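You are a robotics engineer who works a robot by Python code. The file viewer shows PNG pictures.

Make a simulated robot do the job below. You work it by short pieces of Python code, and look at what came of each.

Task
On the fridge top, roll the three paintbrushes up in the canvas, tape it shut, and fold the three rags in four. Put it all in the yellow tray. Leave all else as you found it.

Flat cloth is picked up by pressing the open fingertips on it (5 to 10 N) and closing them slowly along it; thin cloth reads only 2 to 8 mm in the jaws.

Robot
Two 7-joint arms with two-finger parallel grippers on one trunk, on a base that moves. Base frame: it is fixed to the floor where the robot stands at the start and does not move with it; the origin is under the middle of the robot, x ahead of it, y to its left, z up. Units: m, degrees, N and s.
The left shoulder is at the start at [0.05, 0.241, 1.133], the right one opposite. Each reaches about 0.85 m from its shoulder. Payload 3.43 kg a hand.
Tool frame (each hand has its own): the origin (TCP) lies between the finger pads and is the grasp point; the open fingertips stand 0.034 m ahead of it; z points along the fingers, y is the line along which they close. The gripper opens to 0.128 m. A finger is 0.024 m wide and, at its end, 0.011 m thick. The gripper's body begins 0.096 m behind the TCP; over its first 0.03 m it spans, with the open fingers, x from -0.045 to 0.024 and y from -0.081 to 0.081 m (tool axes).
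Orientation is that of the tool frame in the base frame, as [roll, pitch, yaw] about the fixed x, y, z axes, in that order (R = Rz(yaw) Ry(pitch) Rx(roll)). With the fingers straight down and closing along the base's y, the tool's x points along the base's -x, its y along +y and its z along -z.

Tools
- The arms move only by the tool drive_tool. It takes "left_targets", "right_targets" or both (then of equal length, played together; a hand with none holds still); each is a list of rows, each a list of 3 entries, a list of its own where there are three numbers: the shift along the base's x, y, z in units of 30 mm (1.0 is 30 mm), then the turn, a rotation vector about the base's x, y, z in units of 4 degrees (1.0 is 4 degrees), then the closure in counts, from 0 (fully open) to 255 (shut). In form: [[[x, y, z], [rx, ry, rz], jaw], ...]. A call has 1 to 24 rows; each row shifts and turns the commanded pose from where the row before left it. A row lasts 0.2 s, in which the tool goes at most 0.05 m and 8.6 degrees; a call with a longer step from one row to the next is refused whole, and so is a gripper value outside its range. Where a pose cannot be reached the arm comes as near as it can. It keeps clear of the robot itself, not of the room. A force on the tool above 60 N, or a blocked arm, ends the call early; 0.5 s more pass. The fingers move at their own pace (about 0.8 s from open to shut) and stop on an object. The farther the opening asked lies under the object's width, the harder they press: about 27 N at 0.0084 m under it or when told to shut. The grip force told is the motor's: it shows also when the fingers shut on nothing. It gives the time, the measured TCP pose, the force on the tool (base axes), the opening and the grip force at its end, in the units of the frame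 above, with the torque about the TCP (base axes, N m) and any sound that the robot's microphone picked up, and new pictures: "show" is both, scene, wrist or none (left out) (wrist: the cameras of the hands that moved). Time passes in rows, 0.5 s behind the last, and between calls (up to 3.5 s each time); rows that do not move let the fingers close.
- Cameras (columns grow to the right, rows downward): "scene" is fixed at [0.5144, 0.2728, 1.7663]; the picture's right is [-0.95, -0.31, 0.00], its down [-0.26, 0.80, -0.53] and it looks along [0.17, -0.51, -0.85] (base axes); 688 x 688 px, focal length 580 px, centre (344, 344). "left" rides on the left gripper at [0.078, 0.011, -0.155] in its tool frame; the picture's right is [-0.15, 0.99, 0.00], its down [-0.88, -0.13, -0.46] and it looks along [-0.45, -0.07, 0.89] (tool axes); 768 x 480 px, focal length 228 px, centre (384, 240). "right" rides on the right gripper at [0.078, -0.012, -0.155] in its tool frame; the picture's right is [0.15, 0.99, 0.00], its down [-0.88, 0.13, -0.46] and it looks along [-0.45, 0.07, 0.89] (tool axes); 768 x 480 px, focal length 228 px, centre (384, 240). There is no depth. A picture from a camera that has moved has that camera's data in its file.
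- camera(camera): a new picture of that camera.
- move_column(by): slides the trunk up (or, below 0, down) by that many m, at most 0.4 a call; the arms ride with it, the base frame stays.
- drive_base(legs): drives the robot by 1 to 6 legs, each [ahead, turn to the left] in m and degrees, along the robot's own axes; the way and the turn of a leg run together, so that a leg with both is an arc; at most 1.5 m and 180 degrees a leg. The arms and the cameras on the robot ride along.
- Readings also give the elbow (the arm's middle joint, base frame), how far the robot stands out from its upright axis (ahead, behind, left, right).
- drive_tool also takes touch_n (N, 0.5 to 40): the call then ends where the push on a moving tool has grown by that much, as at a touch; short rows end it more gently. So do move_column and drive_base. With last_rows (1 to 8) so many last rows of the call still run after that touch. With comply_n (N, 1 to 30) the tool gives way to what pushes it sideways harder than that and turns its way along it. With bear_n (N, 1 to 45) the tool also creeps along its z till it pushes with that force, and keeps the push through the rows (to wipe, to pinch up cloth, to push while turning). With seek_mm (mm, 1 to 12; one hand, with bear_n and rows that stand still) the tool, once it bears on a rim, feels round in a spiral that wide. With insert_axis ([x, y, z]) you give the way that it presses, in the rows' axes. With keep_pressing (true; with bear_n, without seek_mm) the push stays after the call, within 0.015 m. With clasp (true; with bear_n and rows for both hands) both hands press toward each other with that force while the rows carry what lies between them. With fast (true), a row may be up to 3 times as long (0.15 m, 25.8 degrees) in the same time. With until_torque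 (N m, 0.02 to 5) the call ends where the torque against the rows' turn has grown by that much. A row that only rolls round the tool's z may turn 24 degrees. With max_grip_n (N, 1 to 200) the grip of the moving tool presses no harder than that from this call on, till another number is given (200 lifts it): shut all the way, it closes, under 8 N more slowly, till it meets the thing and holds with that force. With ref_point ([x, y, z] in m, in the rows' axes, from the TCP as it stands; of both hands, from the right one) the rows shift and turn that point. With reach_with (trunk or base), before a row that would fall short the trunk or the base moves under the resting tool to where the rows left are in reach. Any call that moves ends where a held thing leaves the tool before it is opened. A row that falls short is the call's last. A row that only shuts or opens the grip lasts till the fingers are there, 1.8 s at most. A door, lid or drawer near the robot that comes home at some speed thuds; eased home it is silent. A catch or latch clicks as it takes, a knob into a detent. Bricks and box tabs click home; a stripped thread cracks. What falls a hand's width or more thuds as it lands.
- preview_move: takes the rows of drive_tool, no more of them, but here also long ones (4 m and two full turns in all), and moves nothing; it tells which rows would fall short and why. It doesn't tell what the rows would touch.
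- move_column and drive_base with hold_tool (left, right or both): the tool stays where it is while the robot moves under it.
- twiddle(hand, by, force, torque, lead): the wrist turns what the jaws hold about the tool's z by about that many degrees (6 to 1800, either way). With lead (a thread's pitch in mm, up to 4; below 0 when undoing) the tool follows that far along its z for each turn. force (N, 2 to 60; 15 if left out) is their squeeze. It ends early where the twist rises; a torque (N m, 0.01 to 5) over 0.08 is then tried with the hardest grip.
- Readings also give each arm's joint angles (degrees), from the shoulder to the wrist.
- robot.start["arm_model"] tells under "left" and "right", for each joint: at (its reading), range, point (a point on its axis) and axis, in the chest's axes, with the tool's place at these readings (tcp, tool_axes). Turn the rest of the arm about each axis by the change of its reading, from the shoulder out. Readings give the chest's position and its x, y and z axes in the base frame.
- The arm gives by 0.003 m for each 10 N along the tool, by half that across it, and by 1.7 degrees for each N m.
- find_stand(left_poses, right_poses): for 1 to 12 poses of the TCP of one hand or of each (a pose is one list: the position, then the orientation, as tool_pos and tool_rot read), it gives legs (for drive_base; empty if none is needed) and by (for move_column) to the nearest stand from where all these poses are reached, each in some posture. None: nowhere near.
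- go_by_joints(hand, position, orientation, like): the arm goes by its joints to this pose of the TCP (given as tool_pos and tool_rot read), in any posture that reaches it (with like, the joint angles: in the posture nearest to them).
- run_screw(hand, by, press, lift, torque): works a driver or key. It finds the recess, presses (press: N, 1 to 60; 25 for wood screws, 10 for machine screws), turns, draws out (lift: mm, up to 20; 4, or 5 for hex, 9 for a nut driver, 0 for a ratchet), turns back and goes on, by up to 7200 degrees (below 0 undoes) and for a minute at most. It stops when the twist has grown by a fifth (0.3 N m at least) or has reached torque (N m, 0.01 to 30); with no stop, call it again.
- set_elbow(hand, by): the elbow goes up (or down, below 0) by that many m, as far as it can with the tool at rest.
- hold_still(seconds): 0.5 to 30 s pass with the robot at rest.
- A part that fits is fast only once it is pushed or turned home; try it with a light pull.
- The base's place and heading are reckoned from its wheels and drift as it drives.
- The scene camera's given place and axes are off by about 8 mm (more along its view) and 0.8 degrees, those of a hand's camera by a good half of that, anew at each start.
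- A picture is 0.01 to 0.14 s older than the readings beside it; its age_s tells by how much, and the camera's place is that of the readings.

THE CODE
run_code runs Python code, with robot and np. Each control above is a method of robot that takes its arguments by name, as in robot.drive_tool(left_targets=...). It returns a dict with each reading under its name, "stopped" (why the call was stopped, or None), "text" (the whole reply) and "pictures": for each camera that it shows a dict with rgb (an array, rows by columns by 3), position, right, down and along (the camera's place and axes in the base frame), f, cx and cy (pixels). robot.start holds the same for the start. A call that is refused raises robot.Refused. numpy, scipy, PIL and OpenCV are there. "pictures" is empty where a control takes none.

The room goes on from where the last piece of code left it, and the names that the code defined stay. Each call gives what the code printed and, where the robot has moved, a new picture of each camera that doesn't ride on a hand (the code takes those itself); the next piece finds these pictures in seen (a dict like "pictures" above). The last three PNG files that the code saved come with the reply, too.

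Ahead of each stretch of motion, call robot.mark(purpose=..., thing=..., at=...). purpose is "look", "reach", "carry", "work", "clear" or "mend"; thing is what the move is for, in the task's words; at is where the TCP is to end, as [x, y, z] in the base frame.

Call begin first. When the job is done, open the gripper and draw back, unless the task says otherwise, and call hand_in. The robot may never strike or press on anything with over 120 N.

Request:
begin()

```text
The code runs in /workdir/runs/start0.
clock: 0.0
left_tool_pos: [0.3723, -0.0186, 1.1597]
left_tool_rot: [-179.9, -0.2, -179.8]
left_force: [0.0, 0.0, 0.0]
left_moment: [0.0, 0.0, 0.0]
left_opening: 0.1279
left_grasp_force: 0.2
left_joint angles: [133.7, 7.5, -96.1, 80.9, -47.1, 96.9, -106.1]
left_elbow: [0.276, 0.262, 1.346]
right_tool_pos: [0.3316, -0.4131, 1.1866]
right_tool_rot: [-180.0, 0.0, -180.0]
right_force: [0.0, 0.0, 0.0]
right_moment: [0.0, 0.0, 0.0]
right_opening: 0.1279
right_grasp_force: 0.1
right_joint angles: [7.0, 134.3, 10.9, 95.8, 136.7, -100.6, 12.0]
right_elbow: [0.043, -0.46, 1.353]
trunk travel left (down, up): [-0.305, 0.096]
robot x, y, heading: [0.0001, 0.0011, 0.0]
stands out: [0.42, 0.28, 0.32, 0.53]
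chest position: [0.0, -0.0, 1.1334]
chest axes: [[1.0, 0.0, 0.0], [0.0, 1.0, 0.0], [0.0, 0.0, 1.0]]
at 0 s; pictures: scene
```

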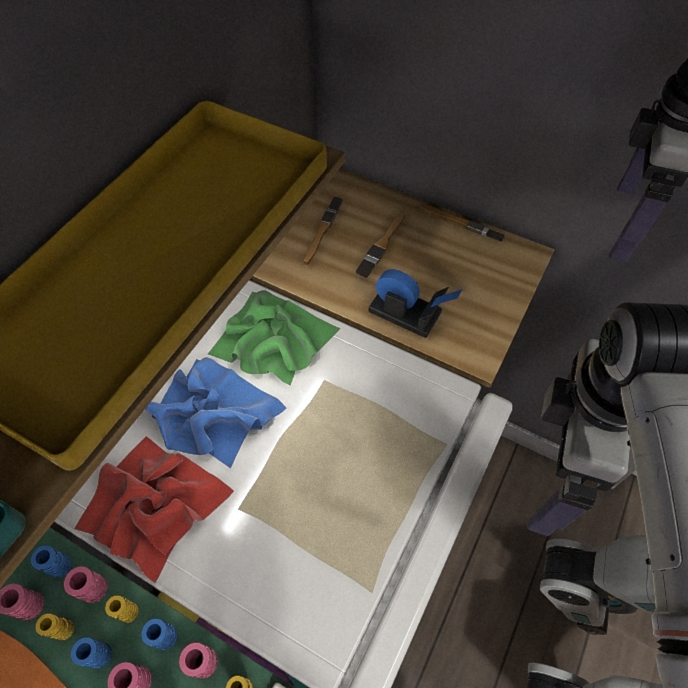

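```python
import numpy as np, cv2, json
from PIL import Image
print(robot.start.keys())
for k,v in robot.start.items():
    if k not in ('pictures','text'): print(k, v)
P={}
for c in ['scene','left','right']:
    r=robot.camera(camera=c)
    p=r['pictures'][c]; P[c]=p
    print(c,{k:v for k,v in p.items() if k!='rgb'})
    im=Image.fromarray(p['rgb'])
    im=im.resize((im.width*2,im.height*2),Image.LANCZOS)
    im.save(f's0_{c}.png')
```

```text
dict_keys(['stopped', 'text', 'clock', 'left_tool_pos', 'left_tool_rot', 'left_force', 'left_moment', 'left_opening', 'left_grasp_force', 'left_joint angles', 'left_elbow', 'right_tool_pos', 'right_tool_rot', 'right_force', 'right_moment', 'right_opening', 'right_grasp_force', 'right_joint angles', 'right_elbow', 'trunk travel left (down, up)', 'robot x, y, heading', 'stands out', 'chest position', 'chest axes', 'pictures', 'arm_model'])
stopped None
clock 0.0
left_tool_pos [0.3723, -0.0186, 1.1597]
left_tool_rot [-179.9, -0.2, -179.8]
left_force [0.0, 0.0, 0.0]
left_moment [0.0, 0.0, 0.0]
left_opening 0.1279
left_grasp_force 0.2
left_joint angles [133.7, 7.5, -96.1, 80.9, -47.1, 96.9, -106.1]
left_elbow [0.276, 0.262, 1.346]
right_tool_pos [0.3316, -0.4131, 1.1866]
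right_tool_rot [-180.0, 0.0, -180.0]
right_force [0.0, 0.0, 0.0]
right_moment [0.0, 0.0, 0.0]
right_opening 0.1279
right_grasp_force 0.1
right_joint angles [7.0, 134.3, 10.9, 95.8, 136.7, -100.6, 12.0]
right_elbow [0.043, -0.46, 1.353]
trunk travel left (down, up) [-0.305, 0.096]
robot x, y, heading [0.0001, 0.0011, 0.0]
stands out [0.42, 0.28, 0.32, 0.53]
chest position [0.0, -0.0, 1.1334]
chest axes [[1.0, 0.0, 0.0], [0.0, 1.0, 0.0], [0.0, 0.0, 1.0]]
arm_model {'left': {'at': [133.68, 7.47, -96.11, 80.85, -47.05, 96.94, -106.12], 'range': [[-66.0, 170.0], [-23.0, 147.0], [-147.0, 147.0], [2.0, 144.0], [-164.0, 164.0], [-115.0, 115.0], [-172.0, 172.0]], 'point': [[0.05, 0.1768, 0.0], [0.05, 0.2412, 0.0], [0.1167, 0.2532, 0.0637], [0.2756, 0.2618, 0.2125], [0.316, 0.176, 0.2376], [0.3729, -0.0183, 0.2623], [0.3728, -0.0184, 0.2073]], 'axis': [[0.0, -1.0, 0.0], [-0.6906, 0.0, 0.7232], [-0.7171, -0.1301, -0.6848], [0.6767, 0.1055, -0.7287], [-0.2789, 0.9527, -0.1211], [0.9598, 0.2806, -0.003], [0.0029, 0.001, 1.0]], 'slides': [False, False, False, False, False, False, False], 'tcp': [0.3722, -0.0186, 0.0263], 'tool_axes': [[-1.0, -0.003, 0.0029], [-0.003, 1.0, -0.001], [-0.0029, -0.001, -1.0]]}, 'right': {'at': [7.0, 134.29, 10.95, 95.79, 136.69, -100.56, 11.98], 'range': [[-66.0, 170.0], [-23.0, 147.0], [-147.0, 147.0], [2.0, 144.0], [-164.0, 164.0], [-115.0, 115.0], [-172.0, 172.0]], 'point': [[0.05, -0.1767, 0.0], [0.05, -0.2411, 0.0], [0.0421, -0.3077, 0.0645], [0.0428, -0.4604, 0.22], [0.1353, -0.4548, 0.2519], [0.3315, -0.4131, 0.2893], [0.3315, -0.4131, 0.2343]], 'axis': [[0.0, -1.0, 0.0], [-0.9926, 0.0, -0.1218], [-0.0851, -0.7158, 0.6931], [-0.2741, 0.6856, 0.6744], [0.9616, 0.2041, 0.1834], [0.2077, -0.9782, 0.0], [0.0001, 0.0001, -1.0]], 'slides': [False, False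, False, False, False, False, False], 'tcp': [0.3315, -0.4131, 0.0533], 'tool_axes': [[-1.0, -0.0002, -0.0001], [-0.0002, 1.0, 0.0001], [0.0001, 0.0001, -1.0]]}}
scene {'position': array([0.5144, 0.2728, 1.7663]), 'right': array([-0.95  , -0.3123,  0.    ]), 'down': array([-0.2643,  0.804 , -0.5326]), 'along': array([ 0.1664, -0.506 , -0.8464]), 'f': 580.2, 'cx': 344.0, 'cy': 344.0, 'age_s': 0.092}
left {'position': array([ 0.2948, -0.0073,  1.3155]), 'right': array([ 1.435e-01,  9.897e-01, -7.000e-04]), 'down': array([ 0.8822, -0.1275,  0.4532]), 'along': array([ 0.4484, -0.0656, -0.8914]), 'f': 228.0, 'cx': 384.0, 'cy': 240.0, 'age_s': 0.092}
right {'position': array([ 0.2541, -0.4239,  1.342 ]), 'right': array([-1.467e-01,  9.892e-01,  6.000e-04]), 'down': array([0.8804, 0.1302, 0.4561]), 'along': array([ 0.4511,  0.0674, -0.8899]), 'f': 228.0, 'cx': 384.0, 'cy': 240.0, 'age_s': 0.1}
at 0 s; pictures: s0_scene.png, s0_left.png, s0_right.png
```

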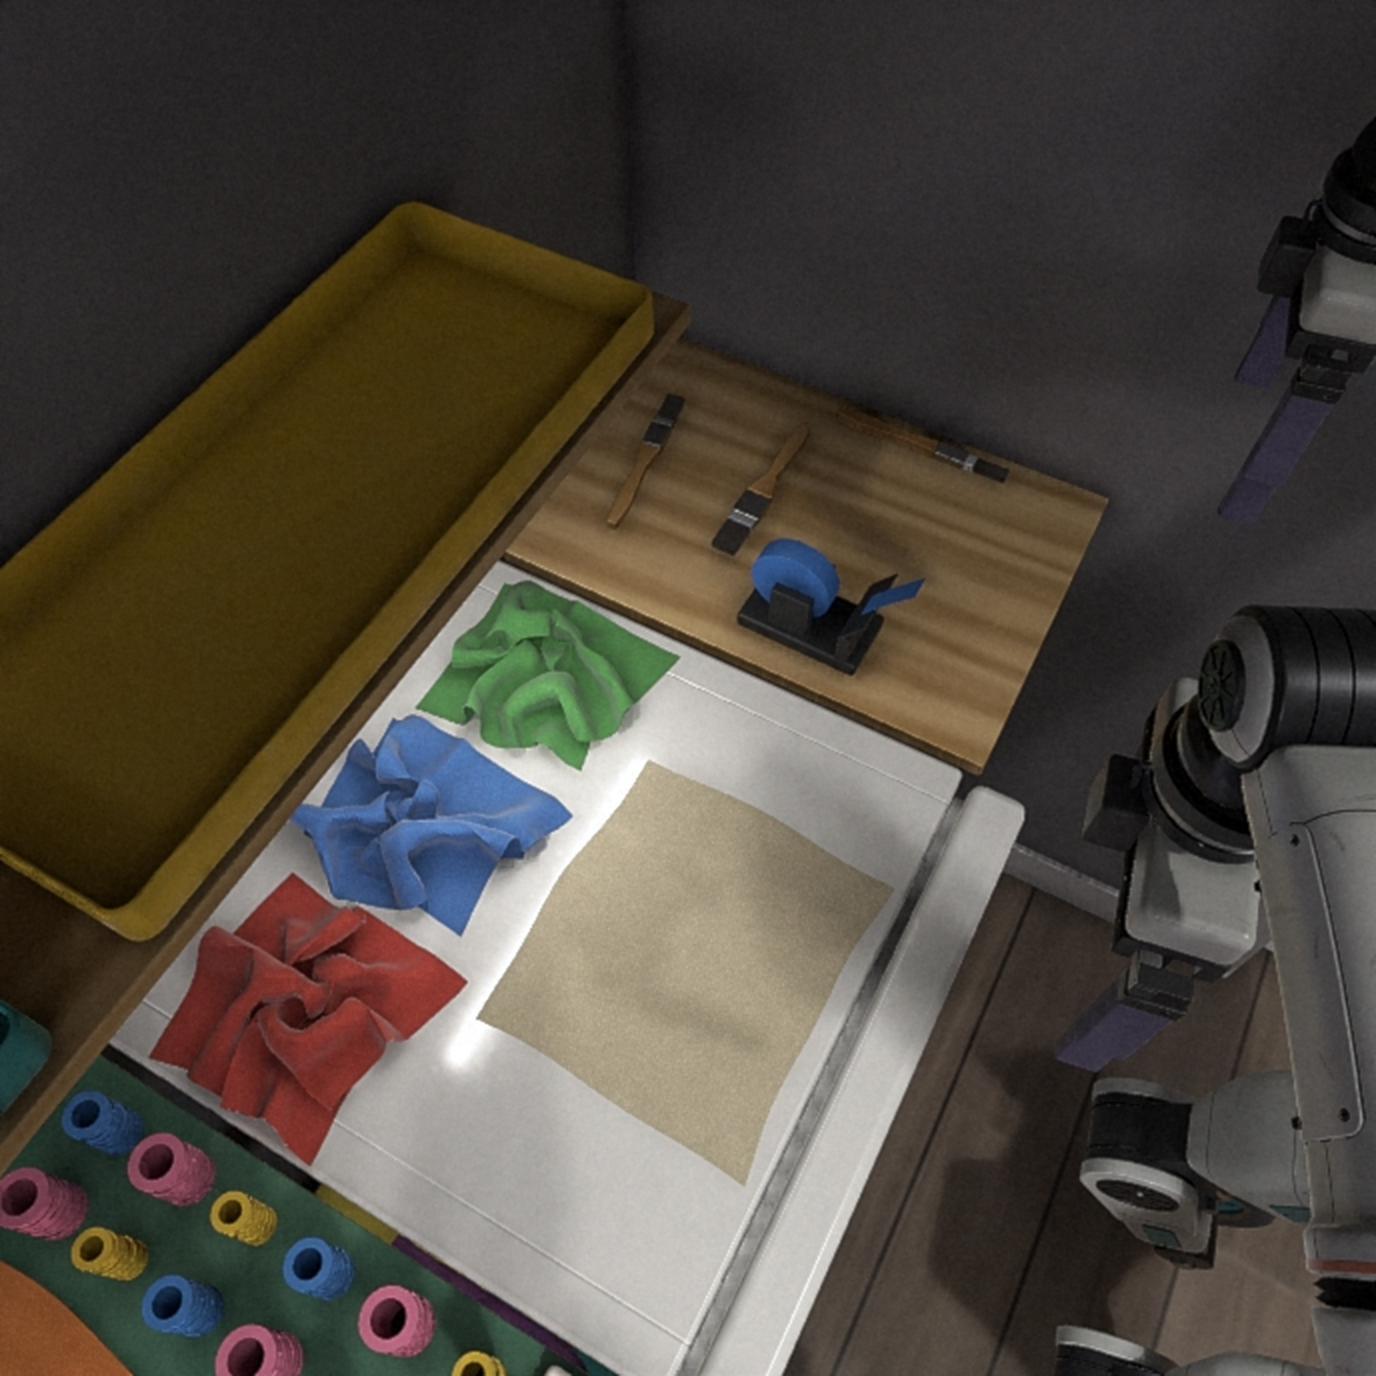

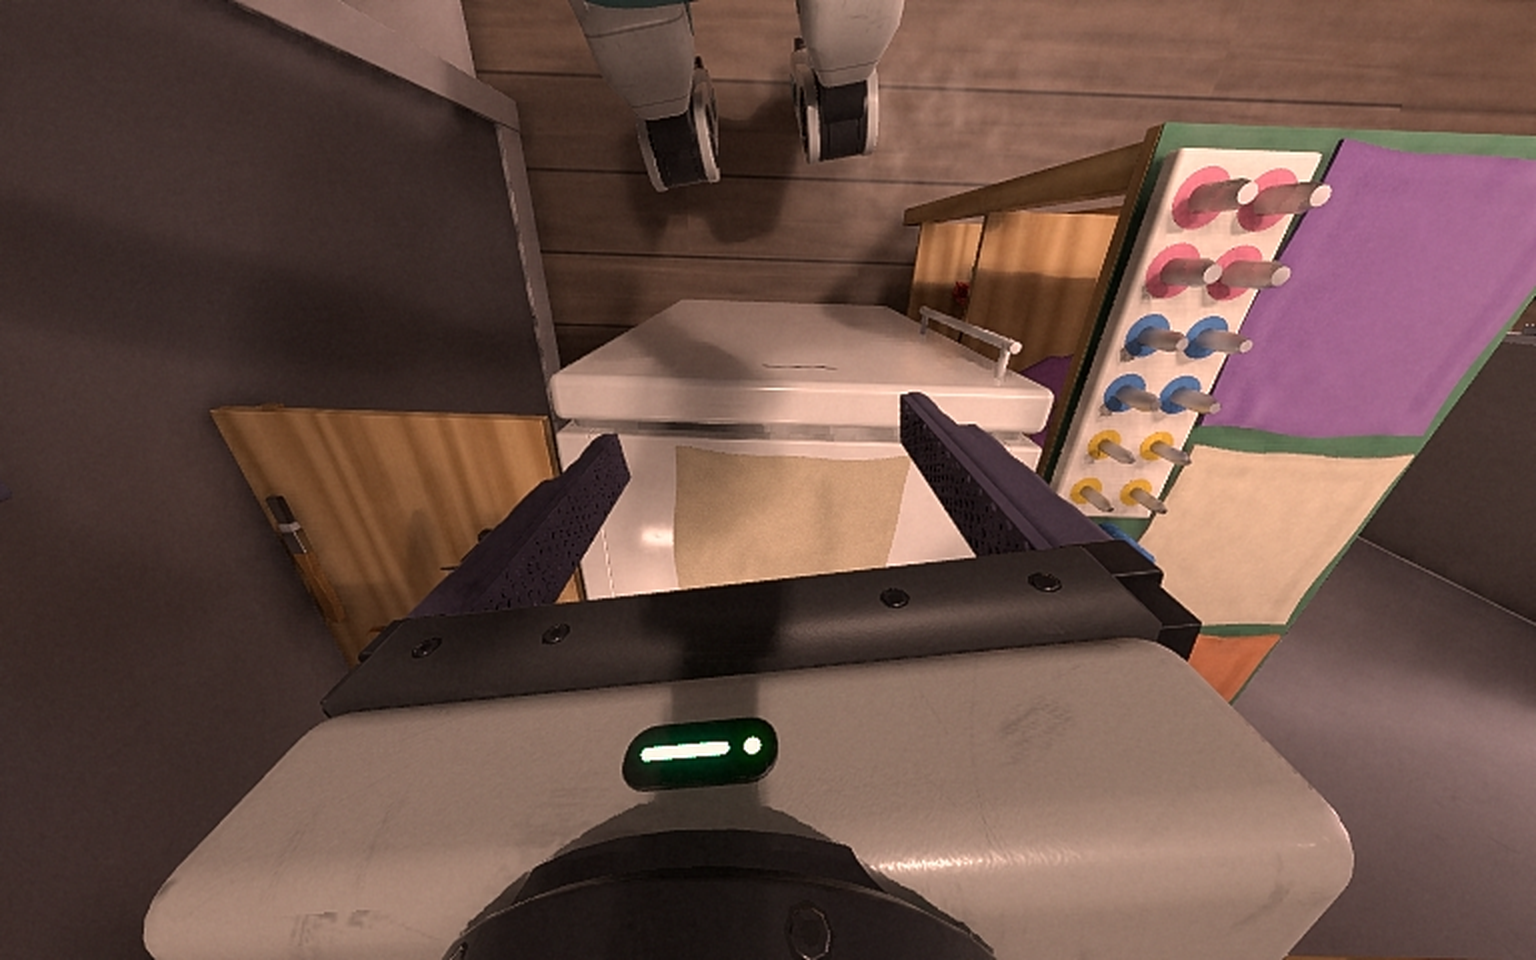

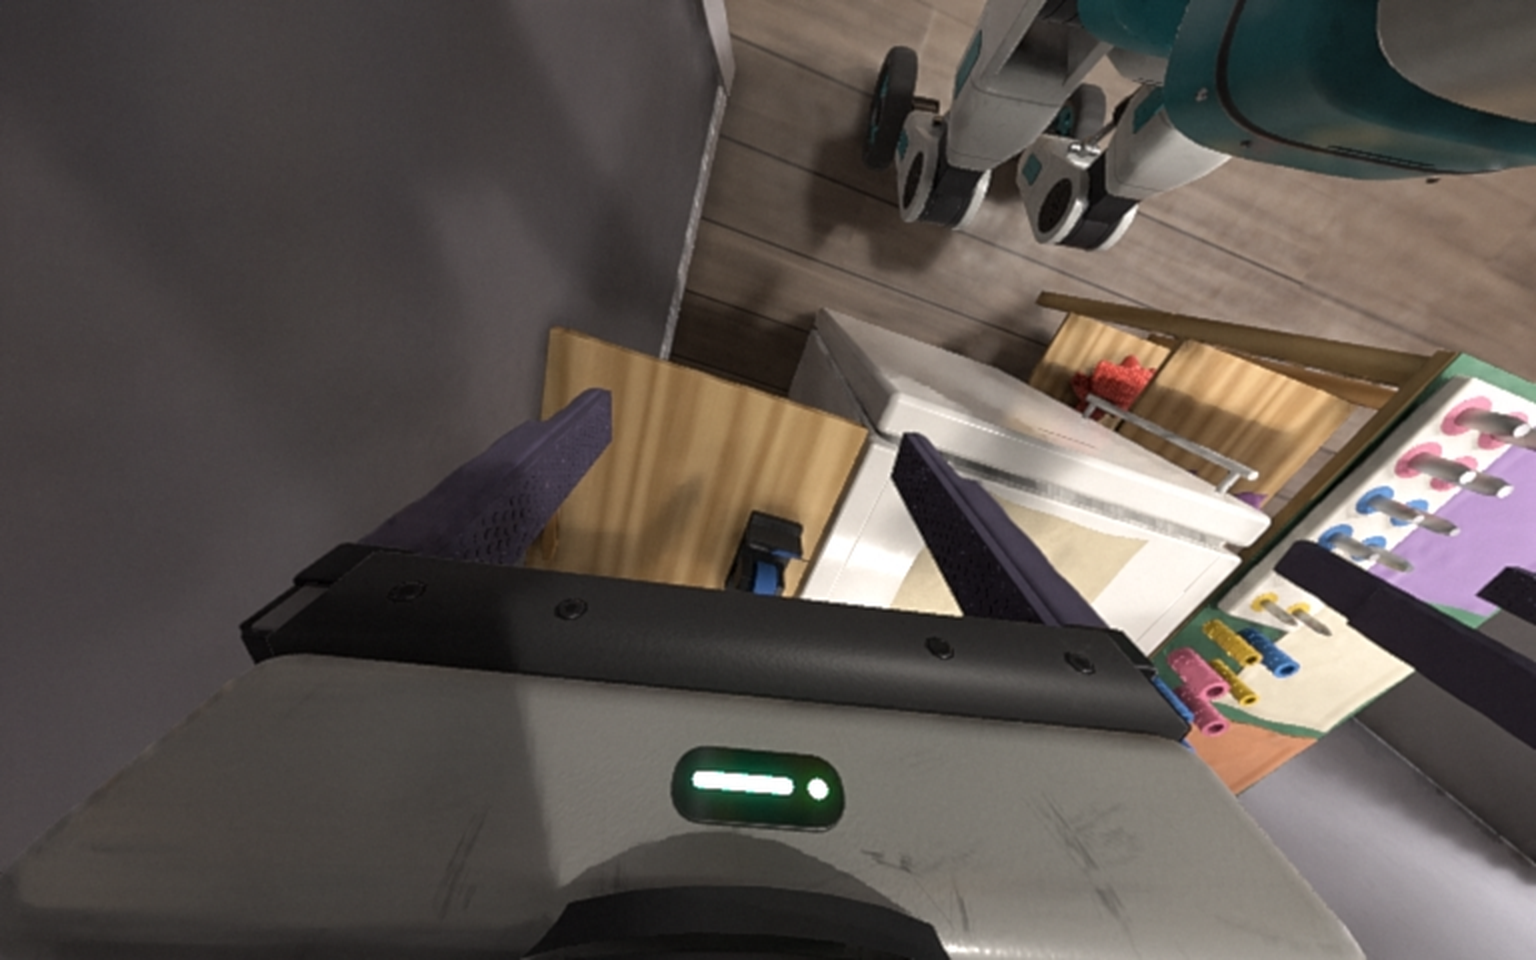

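```python
def ray(p,u,v):
    d=np.array(p['along'])+np.array(p['right'])*(u-p['cx'])/p['f']+np.array(p['down'])*(v-p['cy'])/p['f']
    return np.array(p['position']),d/np.linalg.norm(d)
def tri(obs):
    A=np.zeros((3,3));b=np.zeros(3);R=[]
    for p,u,v in obs:
        o,d=ray(p,u,v);M=np.eye(3)-np.outer(d,d);A+=M;b+=M@o;R.append((o,M))
    x=np.linalg.solve(A,b)
    return x.round(4),[round(float(np.linalg.norm(M@(x-o))),4) for o,M in R]
def onz(p,u,v,z):
    o,d=ray(p,u,v);return (o+d*(z-o[2])/d[2])
def proj(p,X):
    d=np.array(X)-np.array(p['position'])
    a=d@np.array(p['along'])
    return np.array([p['cx']+p['f']*(d@np.array(p['right']))/a,p['cy']+p['f']*(d@np.array(p['down']))/a]).T
S,L,R_=P['scene'],P['left'],P['right']
h=lambda p,u,v:(p,u/2,v/2)
print('canvas NR',tri([h(S,893,888),h(L,677,447)]))
print('canvas NL',tri([h(S,746,1185),h(L,908,458),h(R_,1147,543)]))
print('wood NR',tri([h(S,1108,499),h(L,211,410),h(R_,552,328)]))
print('wood NL',tri([h(S,980,768),h(L,548,416),h(R_,866,429)]))
print('brush3 tip',tri([h(S,1006,473),h(L,274,497)]))
def crop(p,box,s,name):
    im=Image.fromarray(p['rgb']).crop(box); im=im.resize((im.width*s,im.height*s),Image.BICUBIC); im.save(name)
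crop(S,(280,170,560,400),5,'a.png')
crop(S,(50,260,370,610),4,'b.png')
```

```text
canvas NR (array([ 0.4689, -0.1321,  0.8648]), [0.0011, 0.0011])
canvas NL (array([0.5224, 0.1191, 0.8485]), [0.0039, 0.0027, 0.0013])
wood NR (array([ 0.359 , -0.6332,  0.8442]), [0.0079, 0.0072, 0.0043])
wood NL (array([ 0.4231, -0.279 ,  0.8363]), [0.0063, 0.0071, 0.0042])
brush3 tip (array([ 0.4637, -0.6168,  0.8582]), [0.0079, 0.0079])
at 0 s; pictures: a.png, b.png
```

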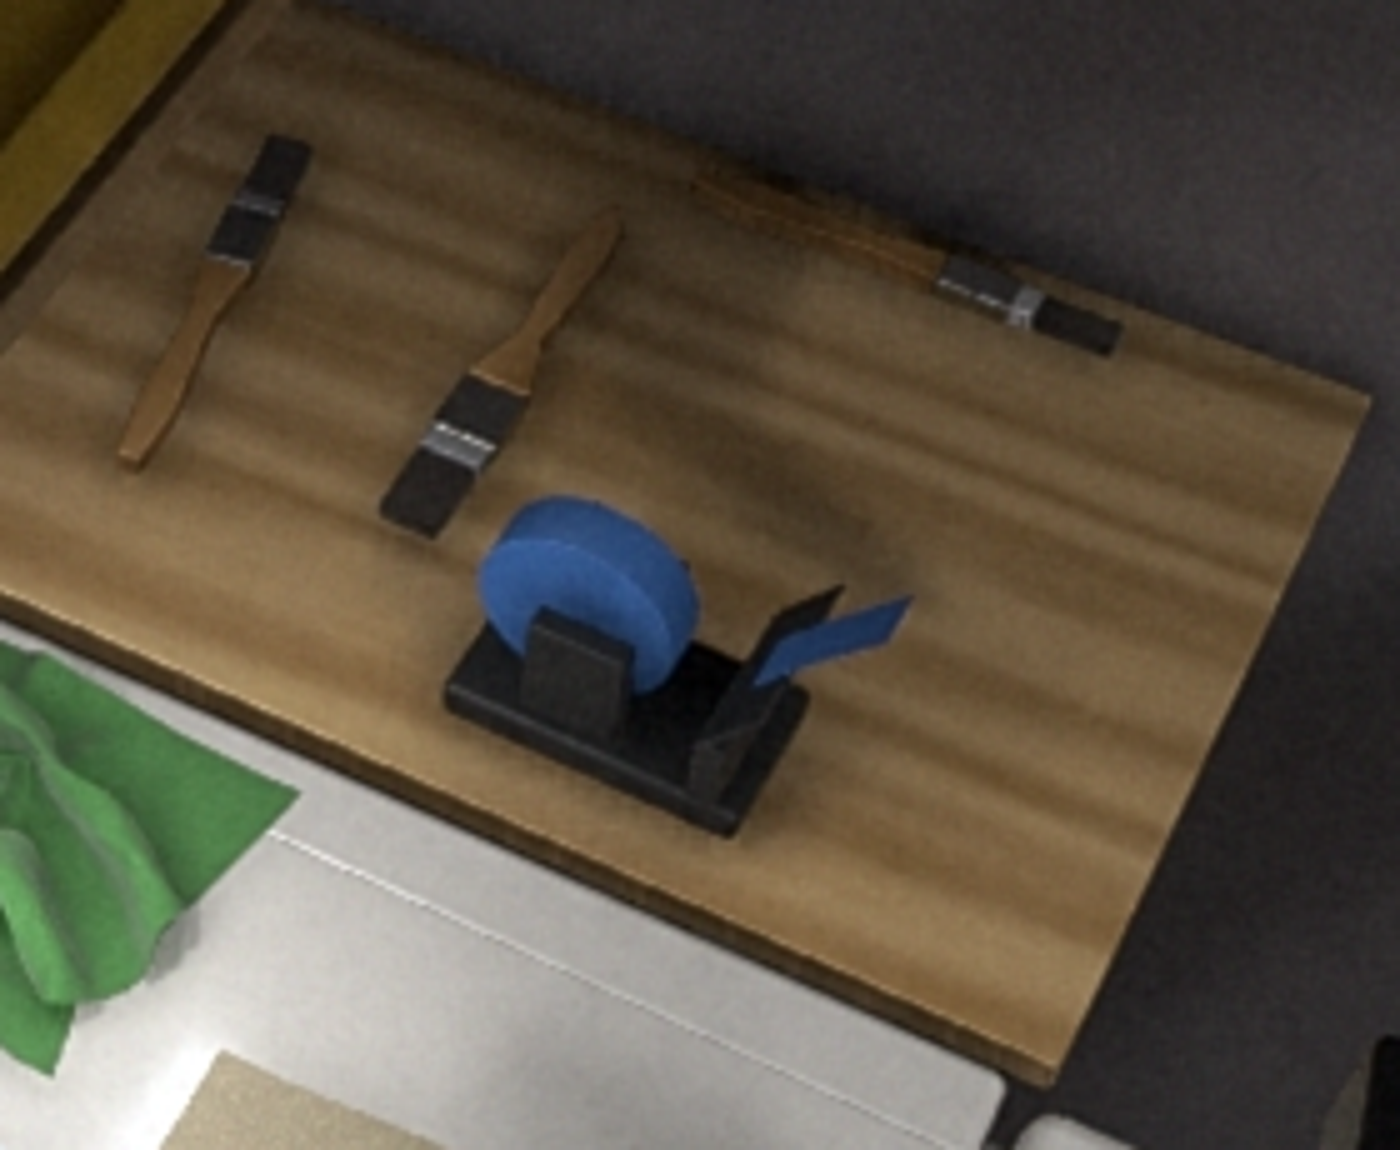

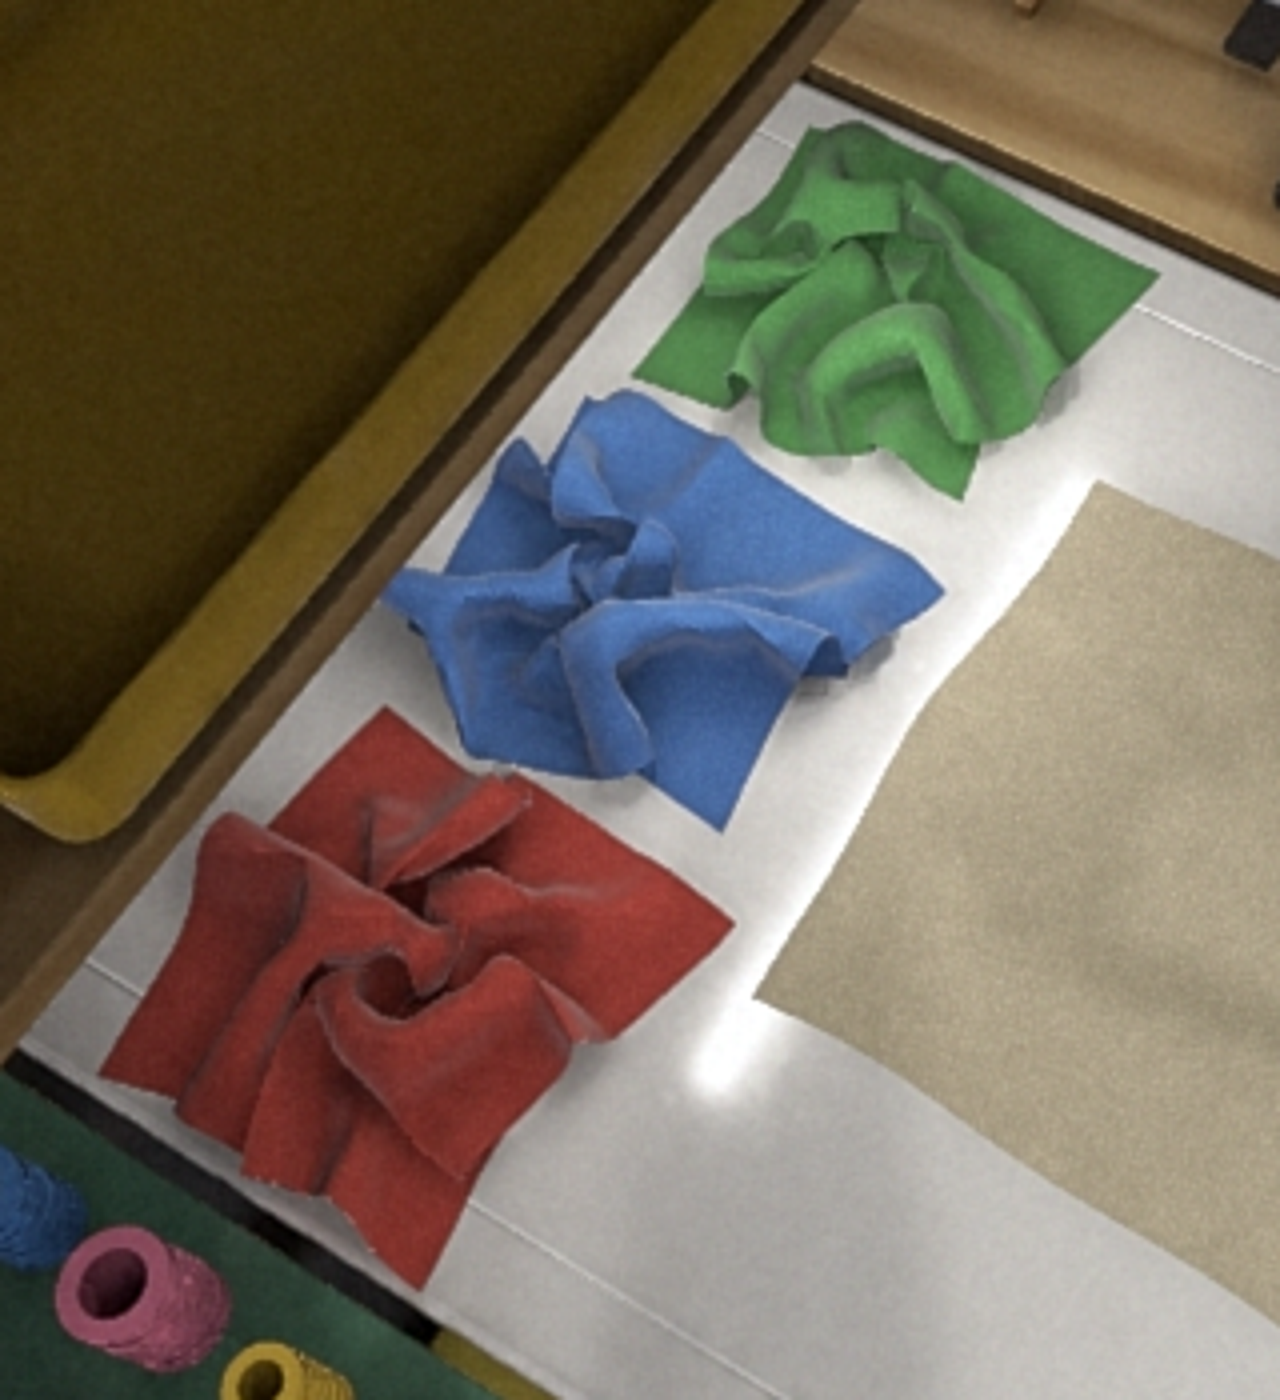

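```python
from PIL import ImageDraw
def ortho(p,z,xr=(0.3,1.25),yr=(-0.8,0.45),res=0.001,name=None,grid=0.05,rgb=None):
    # picture up = +x, left = +y
    xs=np.arange(xr[1],xr[0],-res); ys=np.arange(yr[1],yr[0],-res)
    X,Y=np.meshgrid(xs,ys,indexing='ij')
    D=np.stack([X,Y,np.full_like(X,z)],-1)-np.array(p['position'])
    a=D@np.array(p['along'])
    a=np.where(a>1e-3,a,1e-3)
    u=p['cx']+p['f']*(D@np.array(p['right']))/a; v=p['cy']+p['f']*(D@np.array(p['down']))/a
    img=cv2.remap(p['rgb'] if rgb is None else rgb,(u-0.5).astype(np.float32),(v-0.5).astype(np.float32),cv2.INTER_CUBIC)
    im=Image.fromarray(img)
    if grid:
        d=ImageDraw.Draw(im,'RGBA')
        for x in np.arange(np.ceil(xr[0]/grid)*grid,xr[1],grid):
            r=(xr[1]-x)/res; d.line([(0,r),(im.width,r)],fill=(0,255,255,70)); d.text((2,r-11),f'{x:.2f}',fill=(255,255,0,255))
        for y in np.arange(np.ceil(yr[0]/grid)*grid,yr[1],grid):
            c=(yr[1]-y)/res; d.line([(c,0),(c,im.height)],fill=(0,255,255,70)); d.text((c+2,2),f'{y:.2f}',fill=(255,255,0,255))
    if name: im.save(name)
    return im
def avgcam(c,n=6):
    ps=[robot.camera(camera=c)['pictures'][c] for i in range(n)]
    p=dict(ps[-1]); p['rgb']=np.mean([q['rgb'].astype(float) for q in ps],0).round().astype(np.uint8); return p
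S=avgcam('scene',8)
g=lambda a,gam=0.7:(255*(a/255.)**gam).astype(np.uint8)
ortho(S,0.85,xr=(0.3,1.35),name='a.png',rgb=g(S['rgb']))
print(robot.hold_still.__doc__ if hasattr(robot.hold_still,'__doc__') else '')
print([m for m in dir(robot) if not m.startswith('_')])
```

```text
None
['Refused', 'start']
at 0 s; pictures: a.png
```

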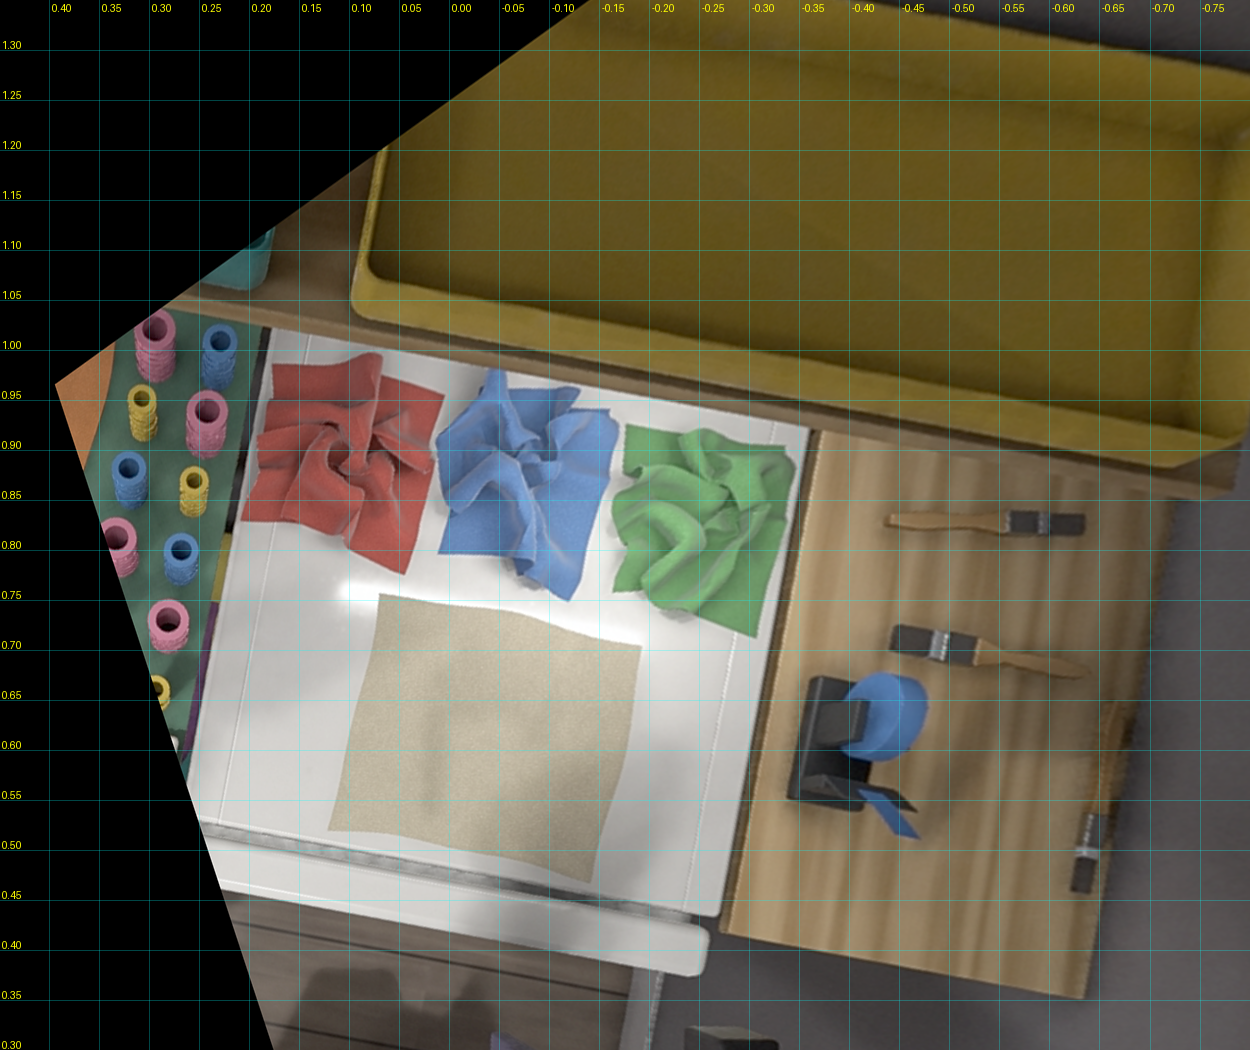

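```python
L=avgcam('left',6); R_=avgcam('right',6)
for nm,p in (('a',L),('b',R_)):
    im=Image.fromarray(g(p['rgb'],0.8)).crop((200,0,700,320)).resize((1500,960),Image.BICUBIC); im.save(nm+'.png')
im=Image.fromarray(g(S['rgb'],0.55)).resize((1376,1376),Image.BICUBIC); im.save('c.png')
```

```text
at 0 s; pictures: a.png, b.png, c.png
```

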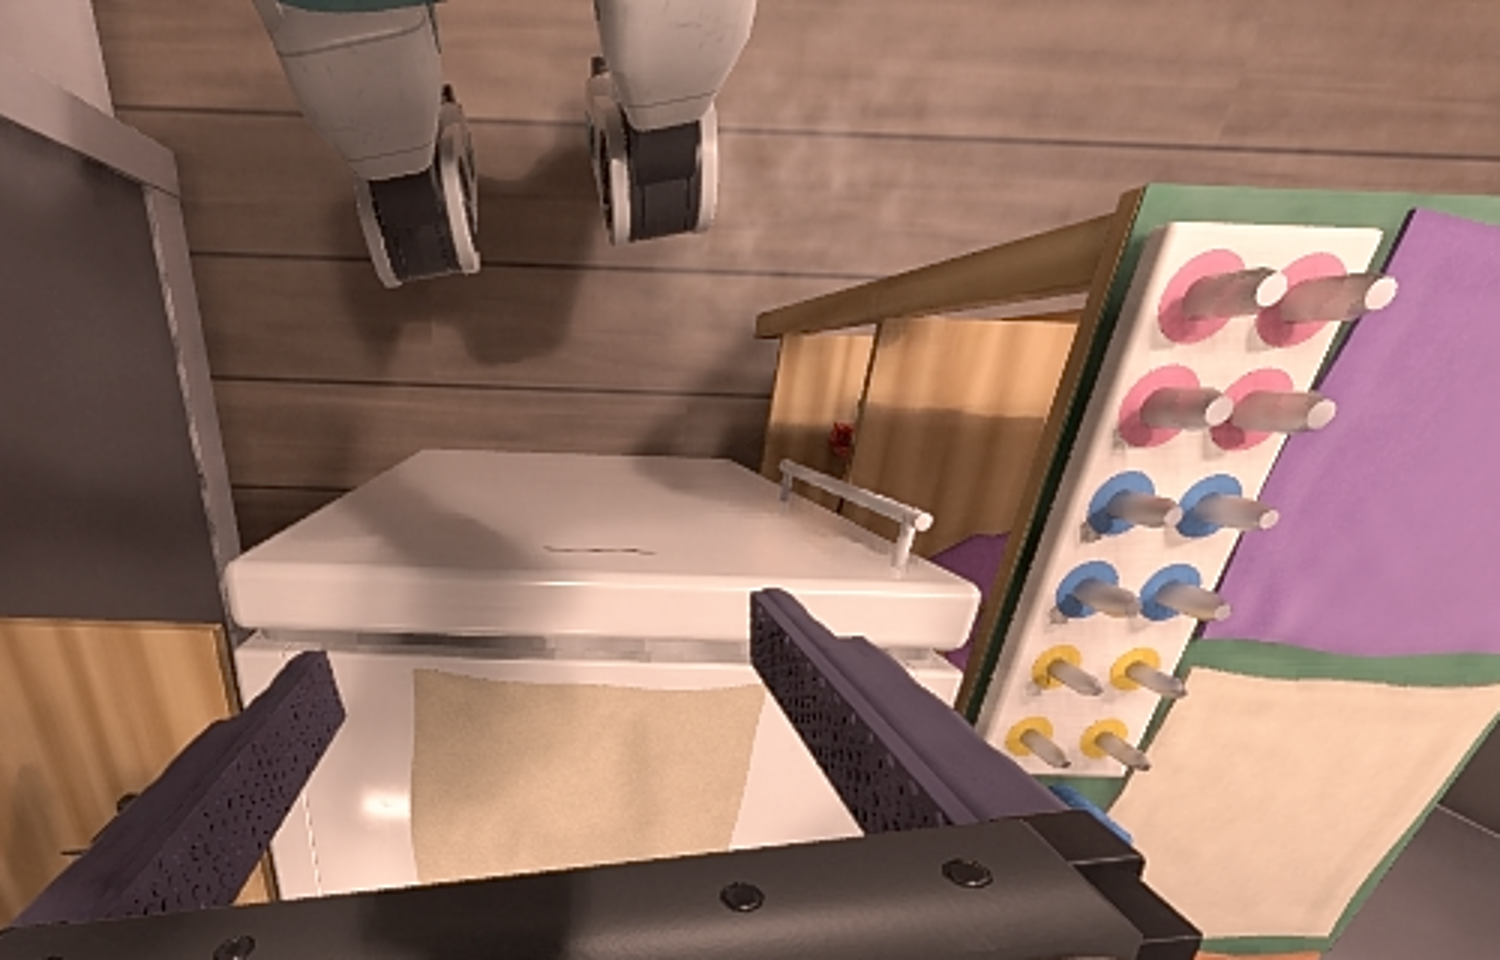

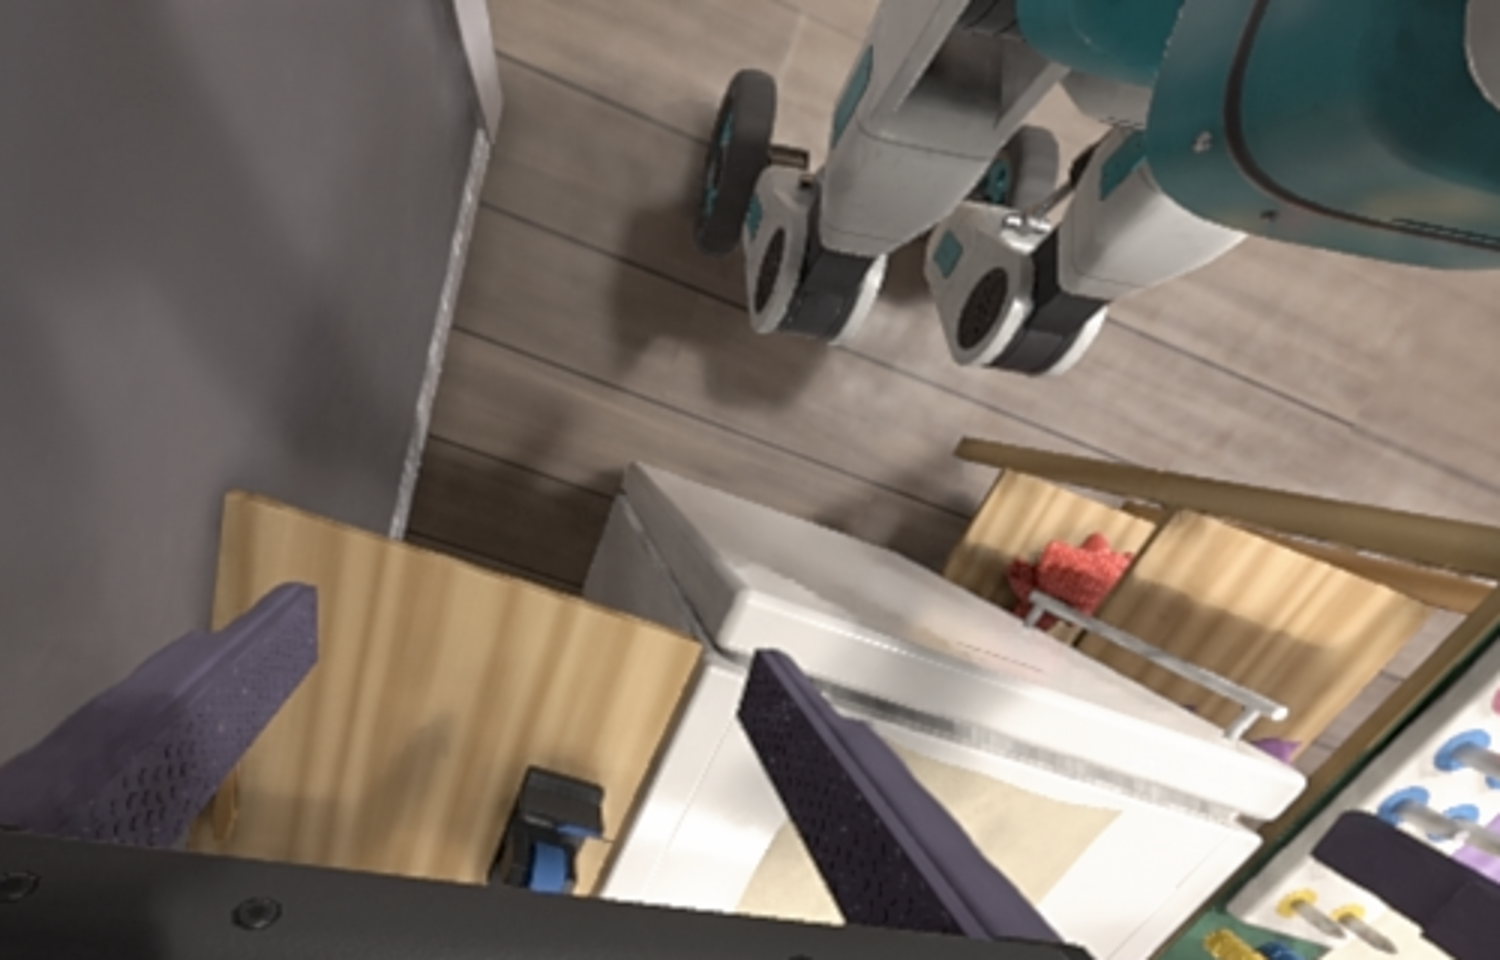

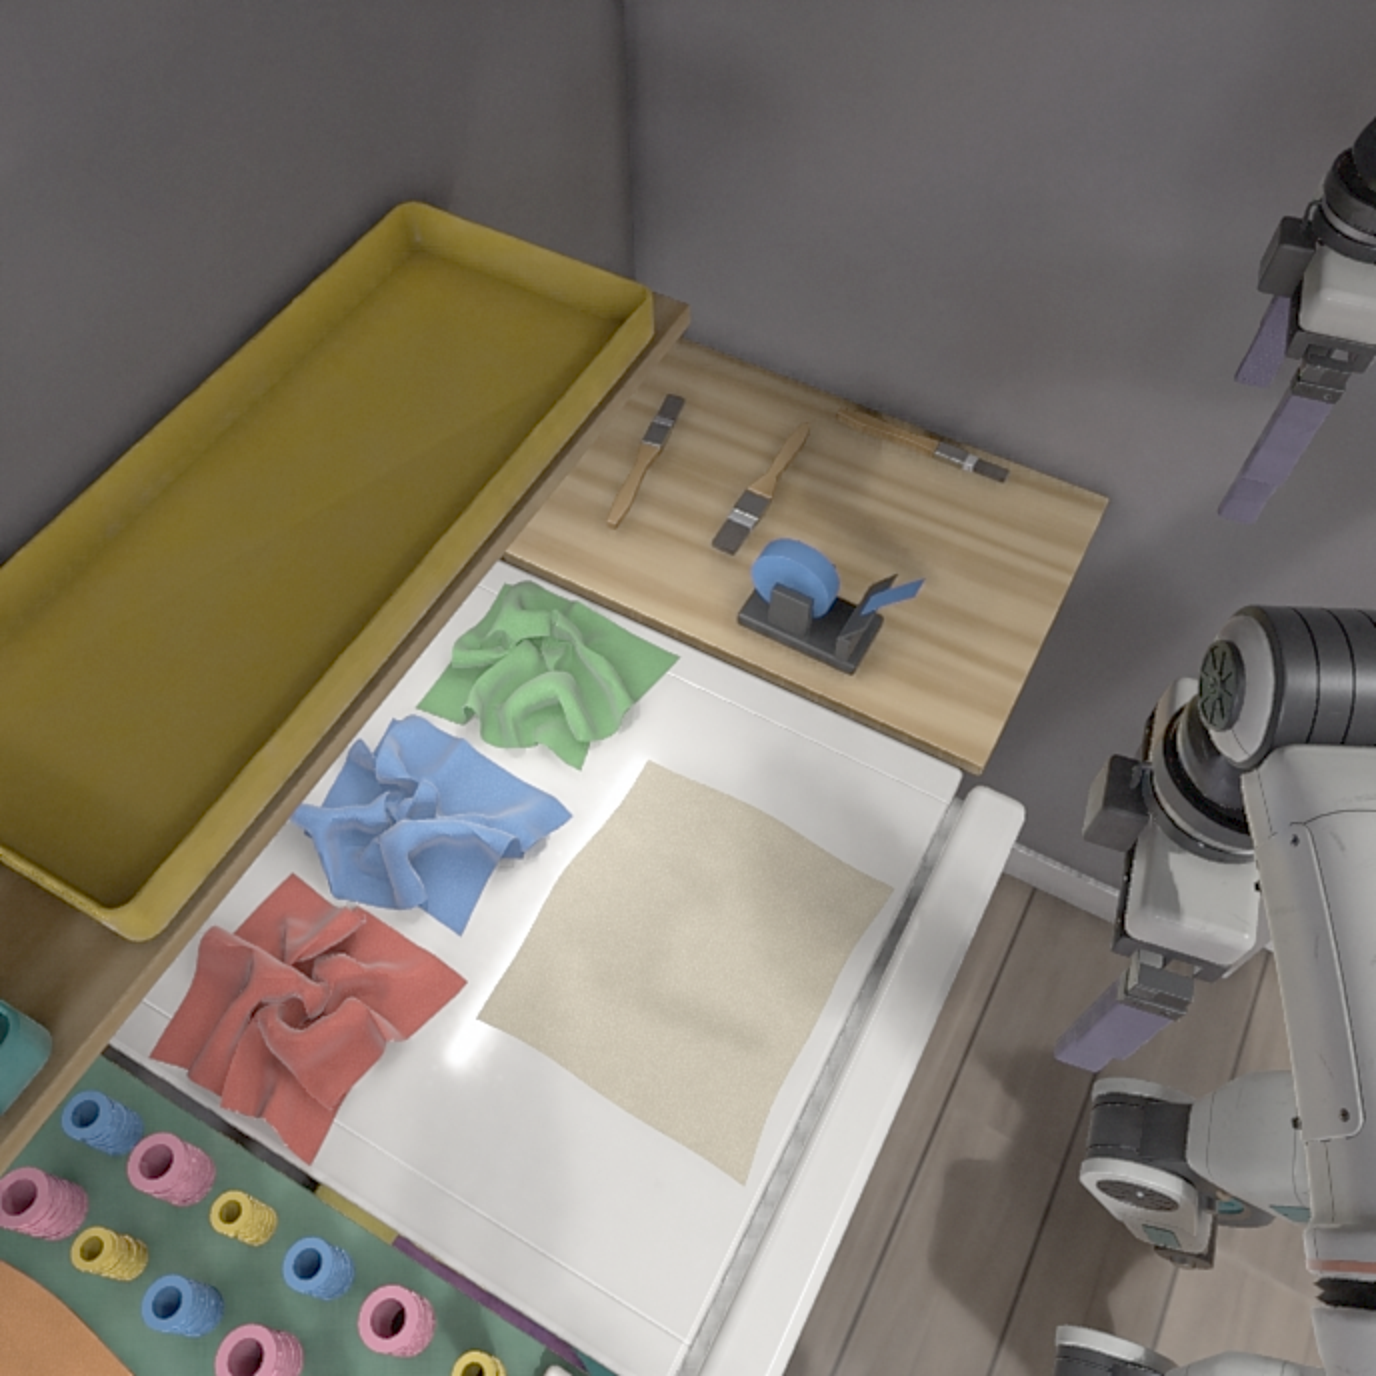

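```python
TH=np.radians(-10.5)
U=np.array([np.cos(TH),np.sin(TH),0]);V=np.array([-np.sin(TH),np.cos(TH),0]);Z=np.array([0,0,1.])
def uv(X): X=np.array(X,float); return np.array([X@U,X@V,X[2]]).round(4)
def W(u,v,z): return u*U+v*V+z*Z
c3=lambda p,u,v:(p,200+u/3,v/3)
def show(n,obs):
    x,e=tri(obs); print(n,x,'uv',uv(x),e)
show('handle top',[c3(L,923,521),c3(R_,1279,713)])
show('handle bot',[c3(L,785,465),c3(R_,1035,598)])
show('door bot R',[c3(L,420,451),c3(R_,634,463)])
show('door top R',[c3(L,235,563),c3(R_,745,590)])
show('door top L',[c3(L,975,588),c3(R_,1303,778)])
show('table leg',[c3(L,757,315),c3(R_,962,438)])
show('table corner',[h(L,1166,124),h(R_,1458,352)])
show('kneeR front',[c3(L,390,286),c3(R_,765,333)])
show('kneeL front',[c3(L,620,243),c3(R_,968,364)])
show('peg top',[h(L,1247,192),h(R_,1522,430)])
for n,p,u,v in [('baseboard',L,200+190/3,255/3),('baseboard',L,200+238/3,540/3),('bb',R_,200+488/3,160/3),('bb',R_,200+405/3,535/3),('bb',S,1035/2,888/2)]:
    x=onz(p,u,v,0); print(n,x.round(3),uv(x))
for z in (0.9,0.95,1.0,1.05):
    print(z,[uv(onz(S,u/2,v/2,z)) for u,v in [(690,306),(140,940),(655,330),(0,1150)]])
# wall corner
for vv in (-0.56,-0.58,-0.6):
    o,d=ray(S,632/2,200/2); t=(vv-o@V)/(d@V); print(vv,uv(o+t*d))
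print(robot.preview_move(right_targets=[[[0,0,0],[0,0,0],0]]))
```

```text
handle top [0.427  0.2451 0.8071] uv [0.3752 0.3188 0.8071] [0.0016, 0.0016]
handle bot [0.4286 0.2497 0.4616] uv [0.3759 0.3236 0.4616] [0.0017, 0.0017]
door bot R [ 0.3821 -0.2548  0.0325] uv [ 0.4221 -0.1809  0.0325] [0.0012, 0.0012]
door top R [ 0.3834 -0.2526  0.8222] uv [ 0.423  -0.1785  0.8222] [0.0003, 0.0003]
door top L [0.4741 0.2741 0.8326] uv [0.4162 0.3559 0.8326] [0.0015, 0.0015]
table leg [ 0.2566  0.3487 -0.0308] uv [ 0.1888  0.3896 -0.0308] [0.0023, 0.0023]
table corner [0.2476 0.3419 0.8316] uv [0.1811 0.3813 0.8316] [0.0025, 0.0025]
kneeR front [ 0.1802 -0.177   0.4019] uv [ 0.2094 -0.1412  0.4019] [0.002, 0.002]
kneeL front [0.1746 0.0869 0.3839] uv [0.1558 0.1173 0.3839] [0.0025, 0.0025]
peg top [0.3077 0.3588 0.9067] uv [0.2372 0.4089 0.9067] [0.0017, 0.0017]
baseboard [ 0.045 -0.559  0.   ] [ 0.1465 -0.5412  0.    ]
baseboard [ 0.491 -0.641  0.   ] [ 0.5991 -0.5405  0.    ]
bb [-0.018 -0.564  0.   ] [ 0.0853 -0.5577  0.    ]
bb [ 0.578 -0.663  0.   ] [ 0.689  -0.5464  0.    ]
bb [ 0.207 -0.595  0.   ] [ 0.312  -0.5471  0.    ]
0.9 [array([ 0.9571, -0.5577,  0.9   ]), array([0.98  , 0.2906, 0.9   ]), array([ 0.9719, -0.505 ,  0.9   ]), array([0.9587, 0.4545, 0.9   ])]
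0.95 [array([ 0.9282, -0.5046,  0.95  ]), array([0.9497, 0.2948, 0.95  ]), array([ 0.9421, -0.4549,  0.95  ]), array([0.9297, 0.4492, 0.95  ])]
1.0 [array([ 0.8992, -0.4515,  1.    ]), array([0.9195, 0.2989, 1.    ]), array([ 0.9124, -0.4049,  1.    ]), array([0.9007, 0.4438, 1.    ])]
1.05 [array([ 0.8703, -0.3985,  1.05  ]), array([0.8893, 0.303 , 1.05  ]), array([ 0.8826, -0.3548,  1.05  ]), array([0.8717, 0.4385, 1.05  ])]
-0.56 [ 1.0279 -0.56    1.0075]
-0.58 [ 1.0403 -0.58    0.991 ]
-0.6 [ 1.0528 -0.6     0.9745]
{'stopped': None, 'text': 'every row is in reach', 'every row is in reach': '', 'pictures': {}}
at 0 s; pictures: scene
```

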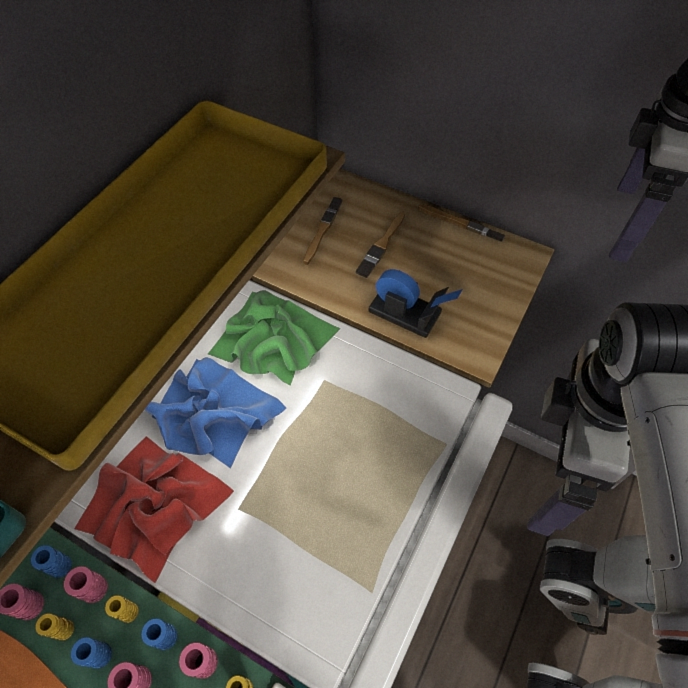

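```python
Image.fromarray(g(L['rgb'],0.6)).resize((1536,960),Image.BICUBIC).save('a.png')
Image.fromarray(g(R_['rgb'],0.6)).resize((1536,960),Image.BICUBIC).save('b.png')
Image.fromarray(g(L['rgb'],0.6)).crop((568,380,768,480)).resize((1400,700),Image.BICUBIC).save('c.png')
for uu in (1.0,1.02,1.04):
    o,d=ray(S,412/2,203/2); t=(uu-o@U)/(d@U); print(uu,uv(o+t*d))
```

```text
1.0 [ 1.     -0.2068  1.2314]
1.02 [ 1.02   -0.2277  1.2117]
1.04 [ 1.04   -0.2486  1.1921]
at 0 s; pictures: a.png, b.png, c.png
```

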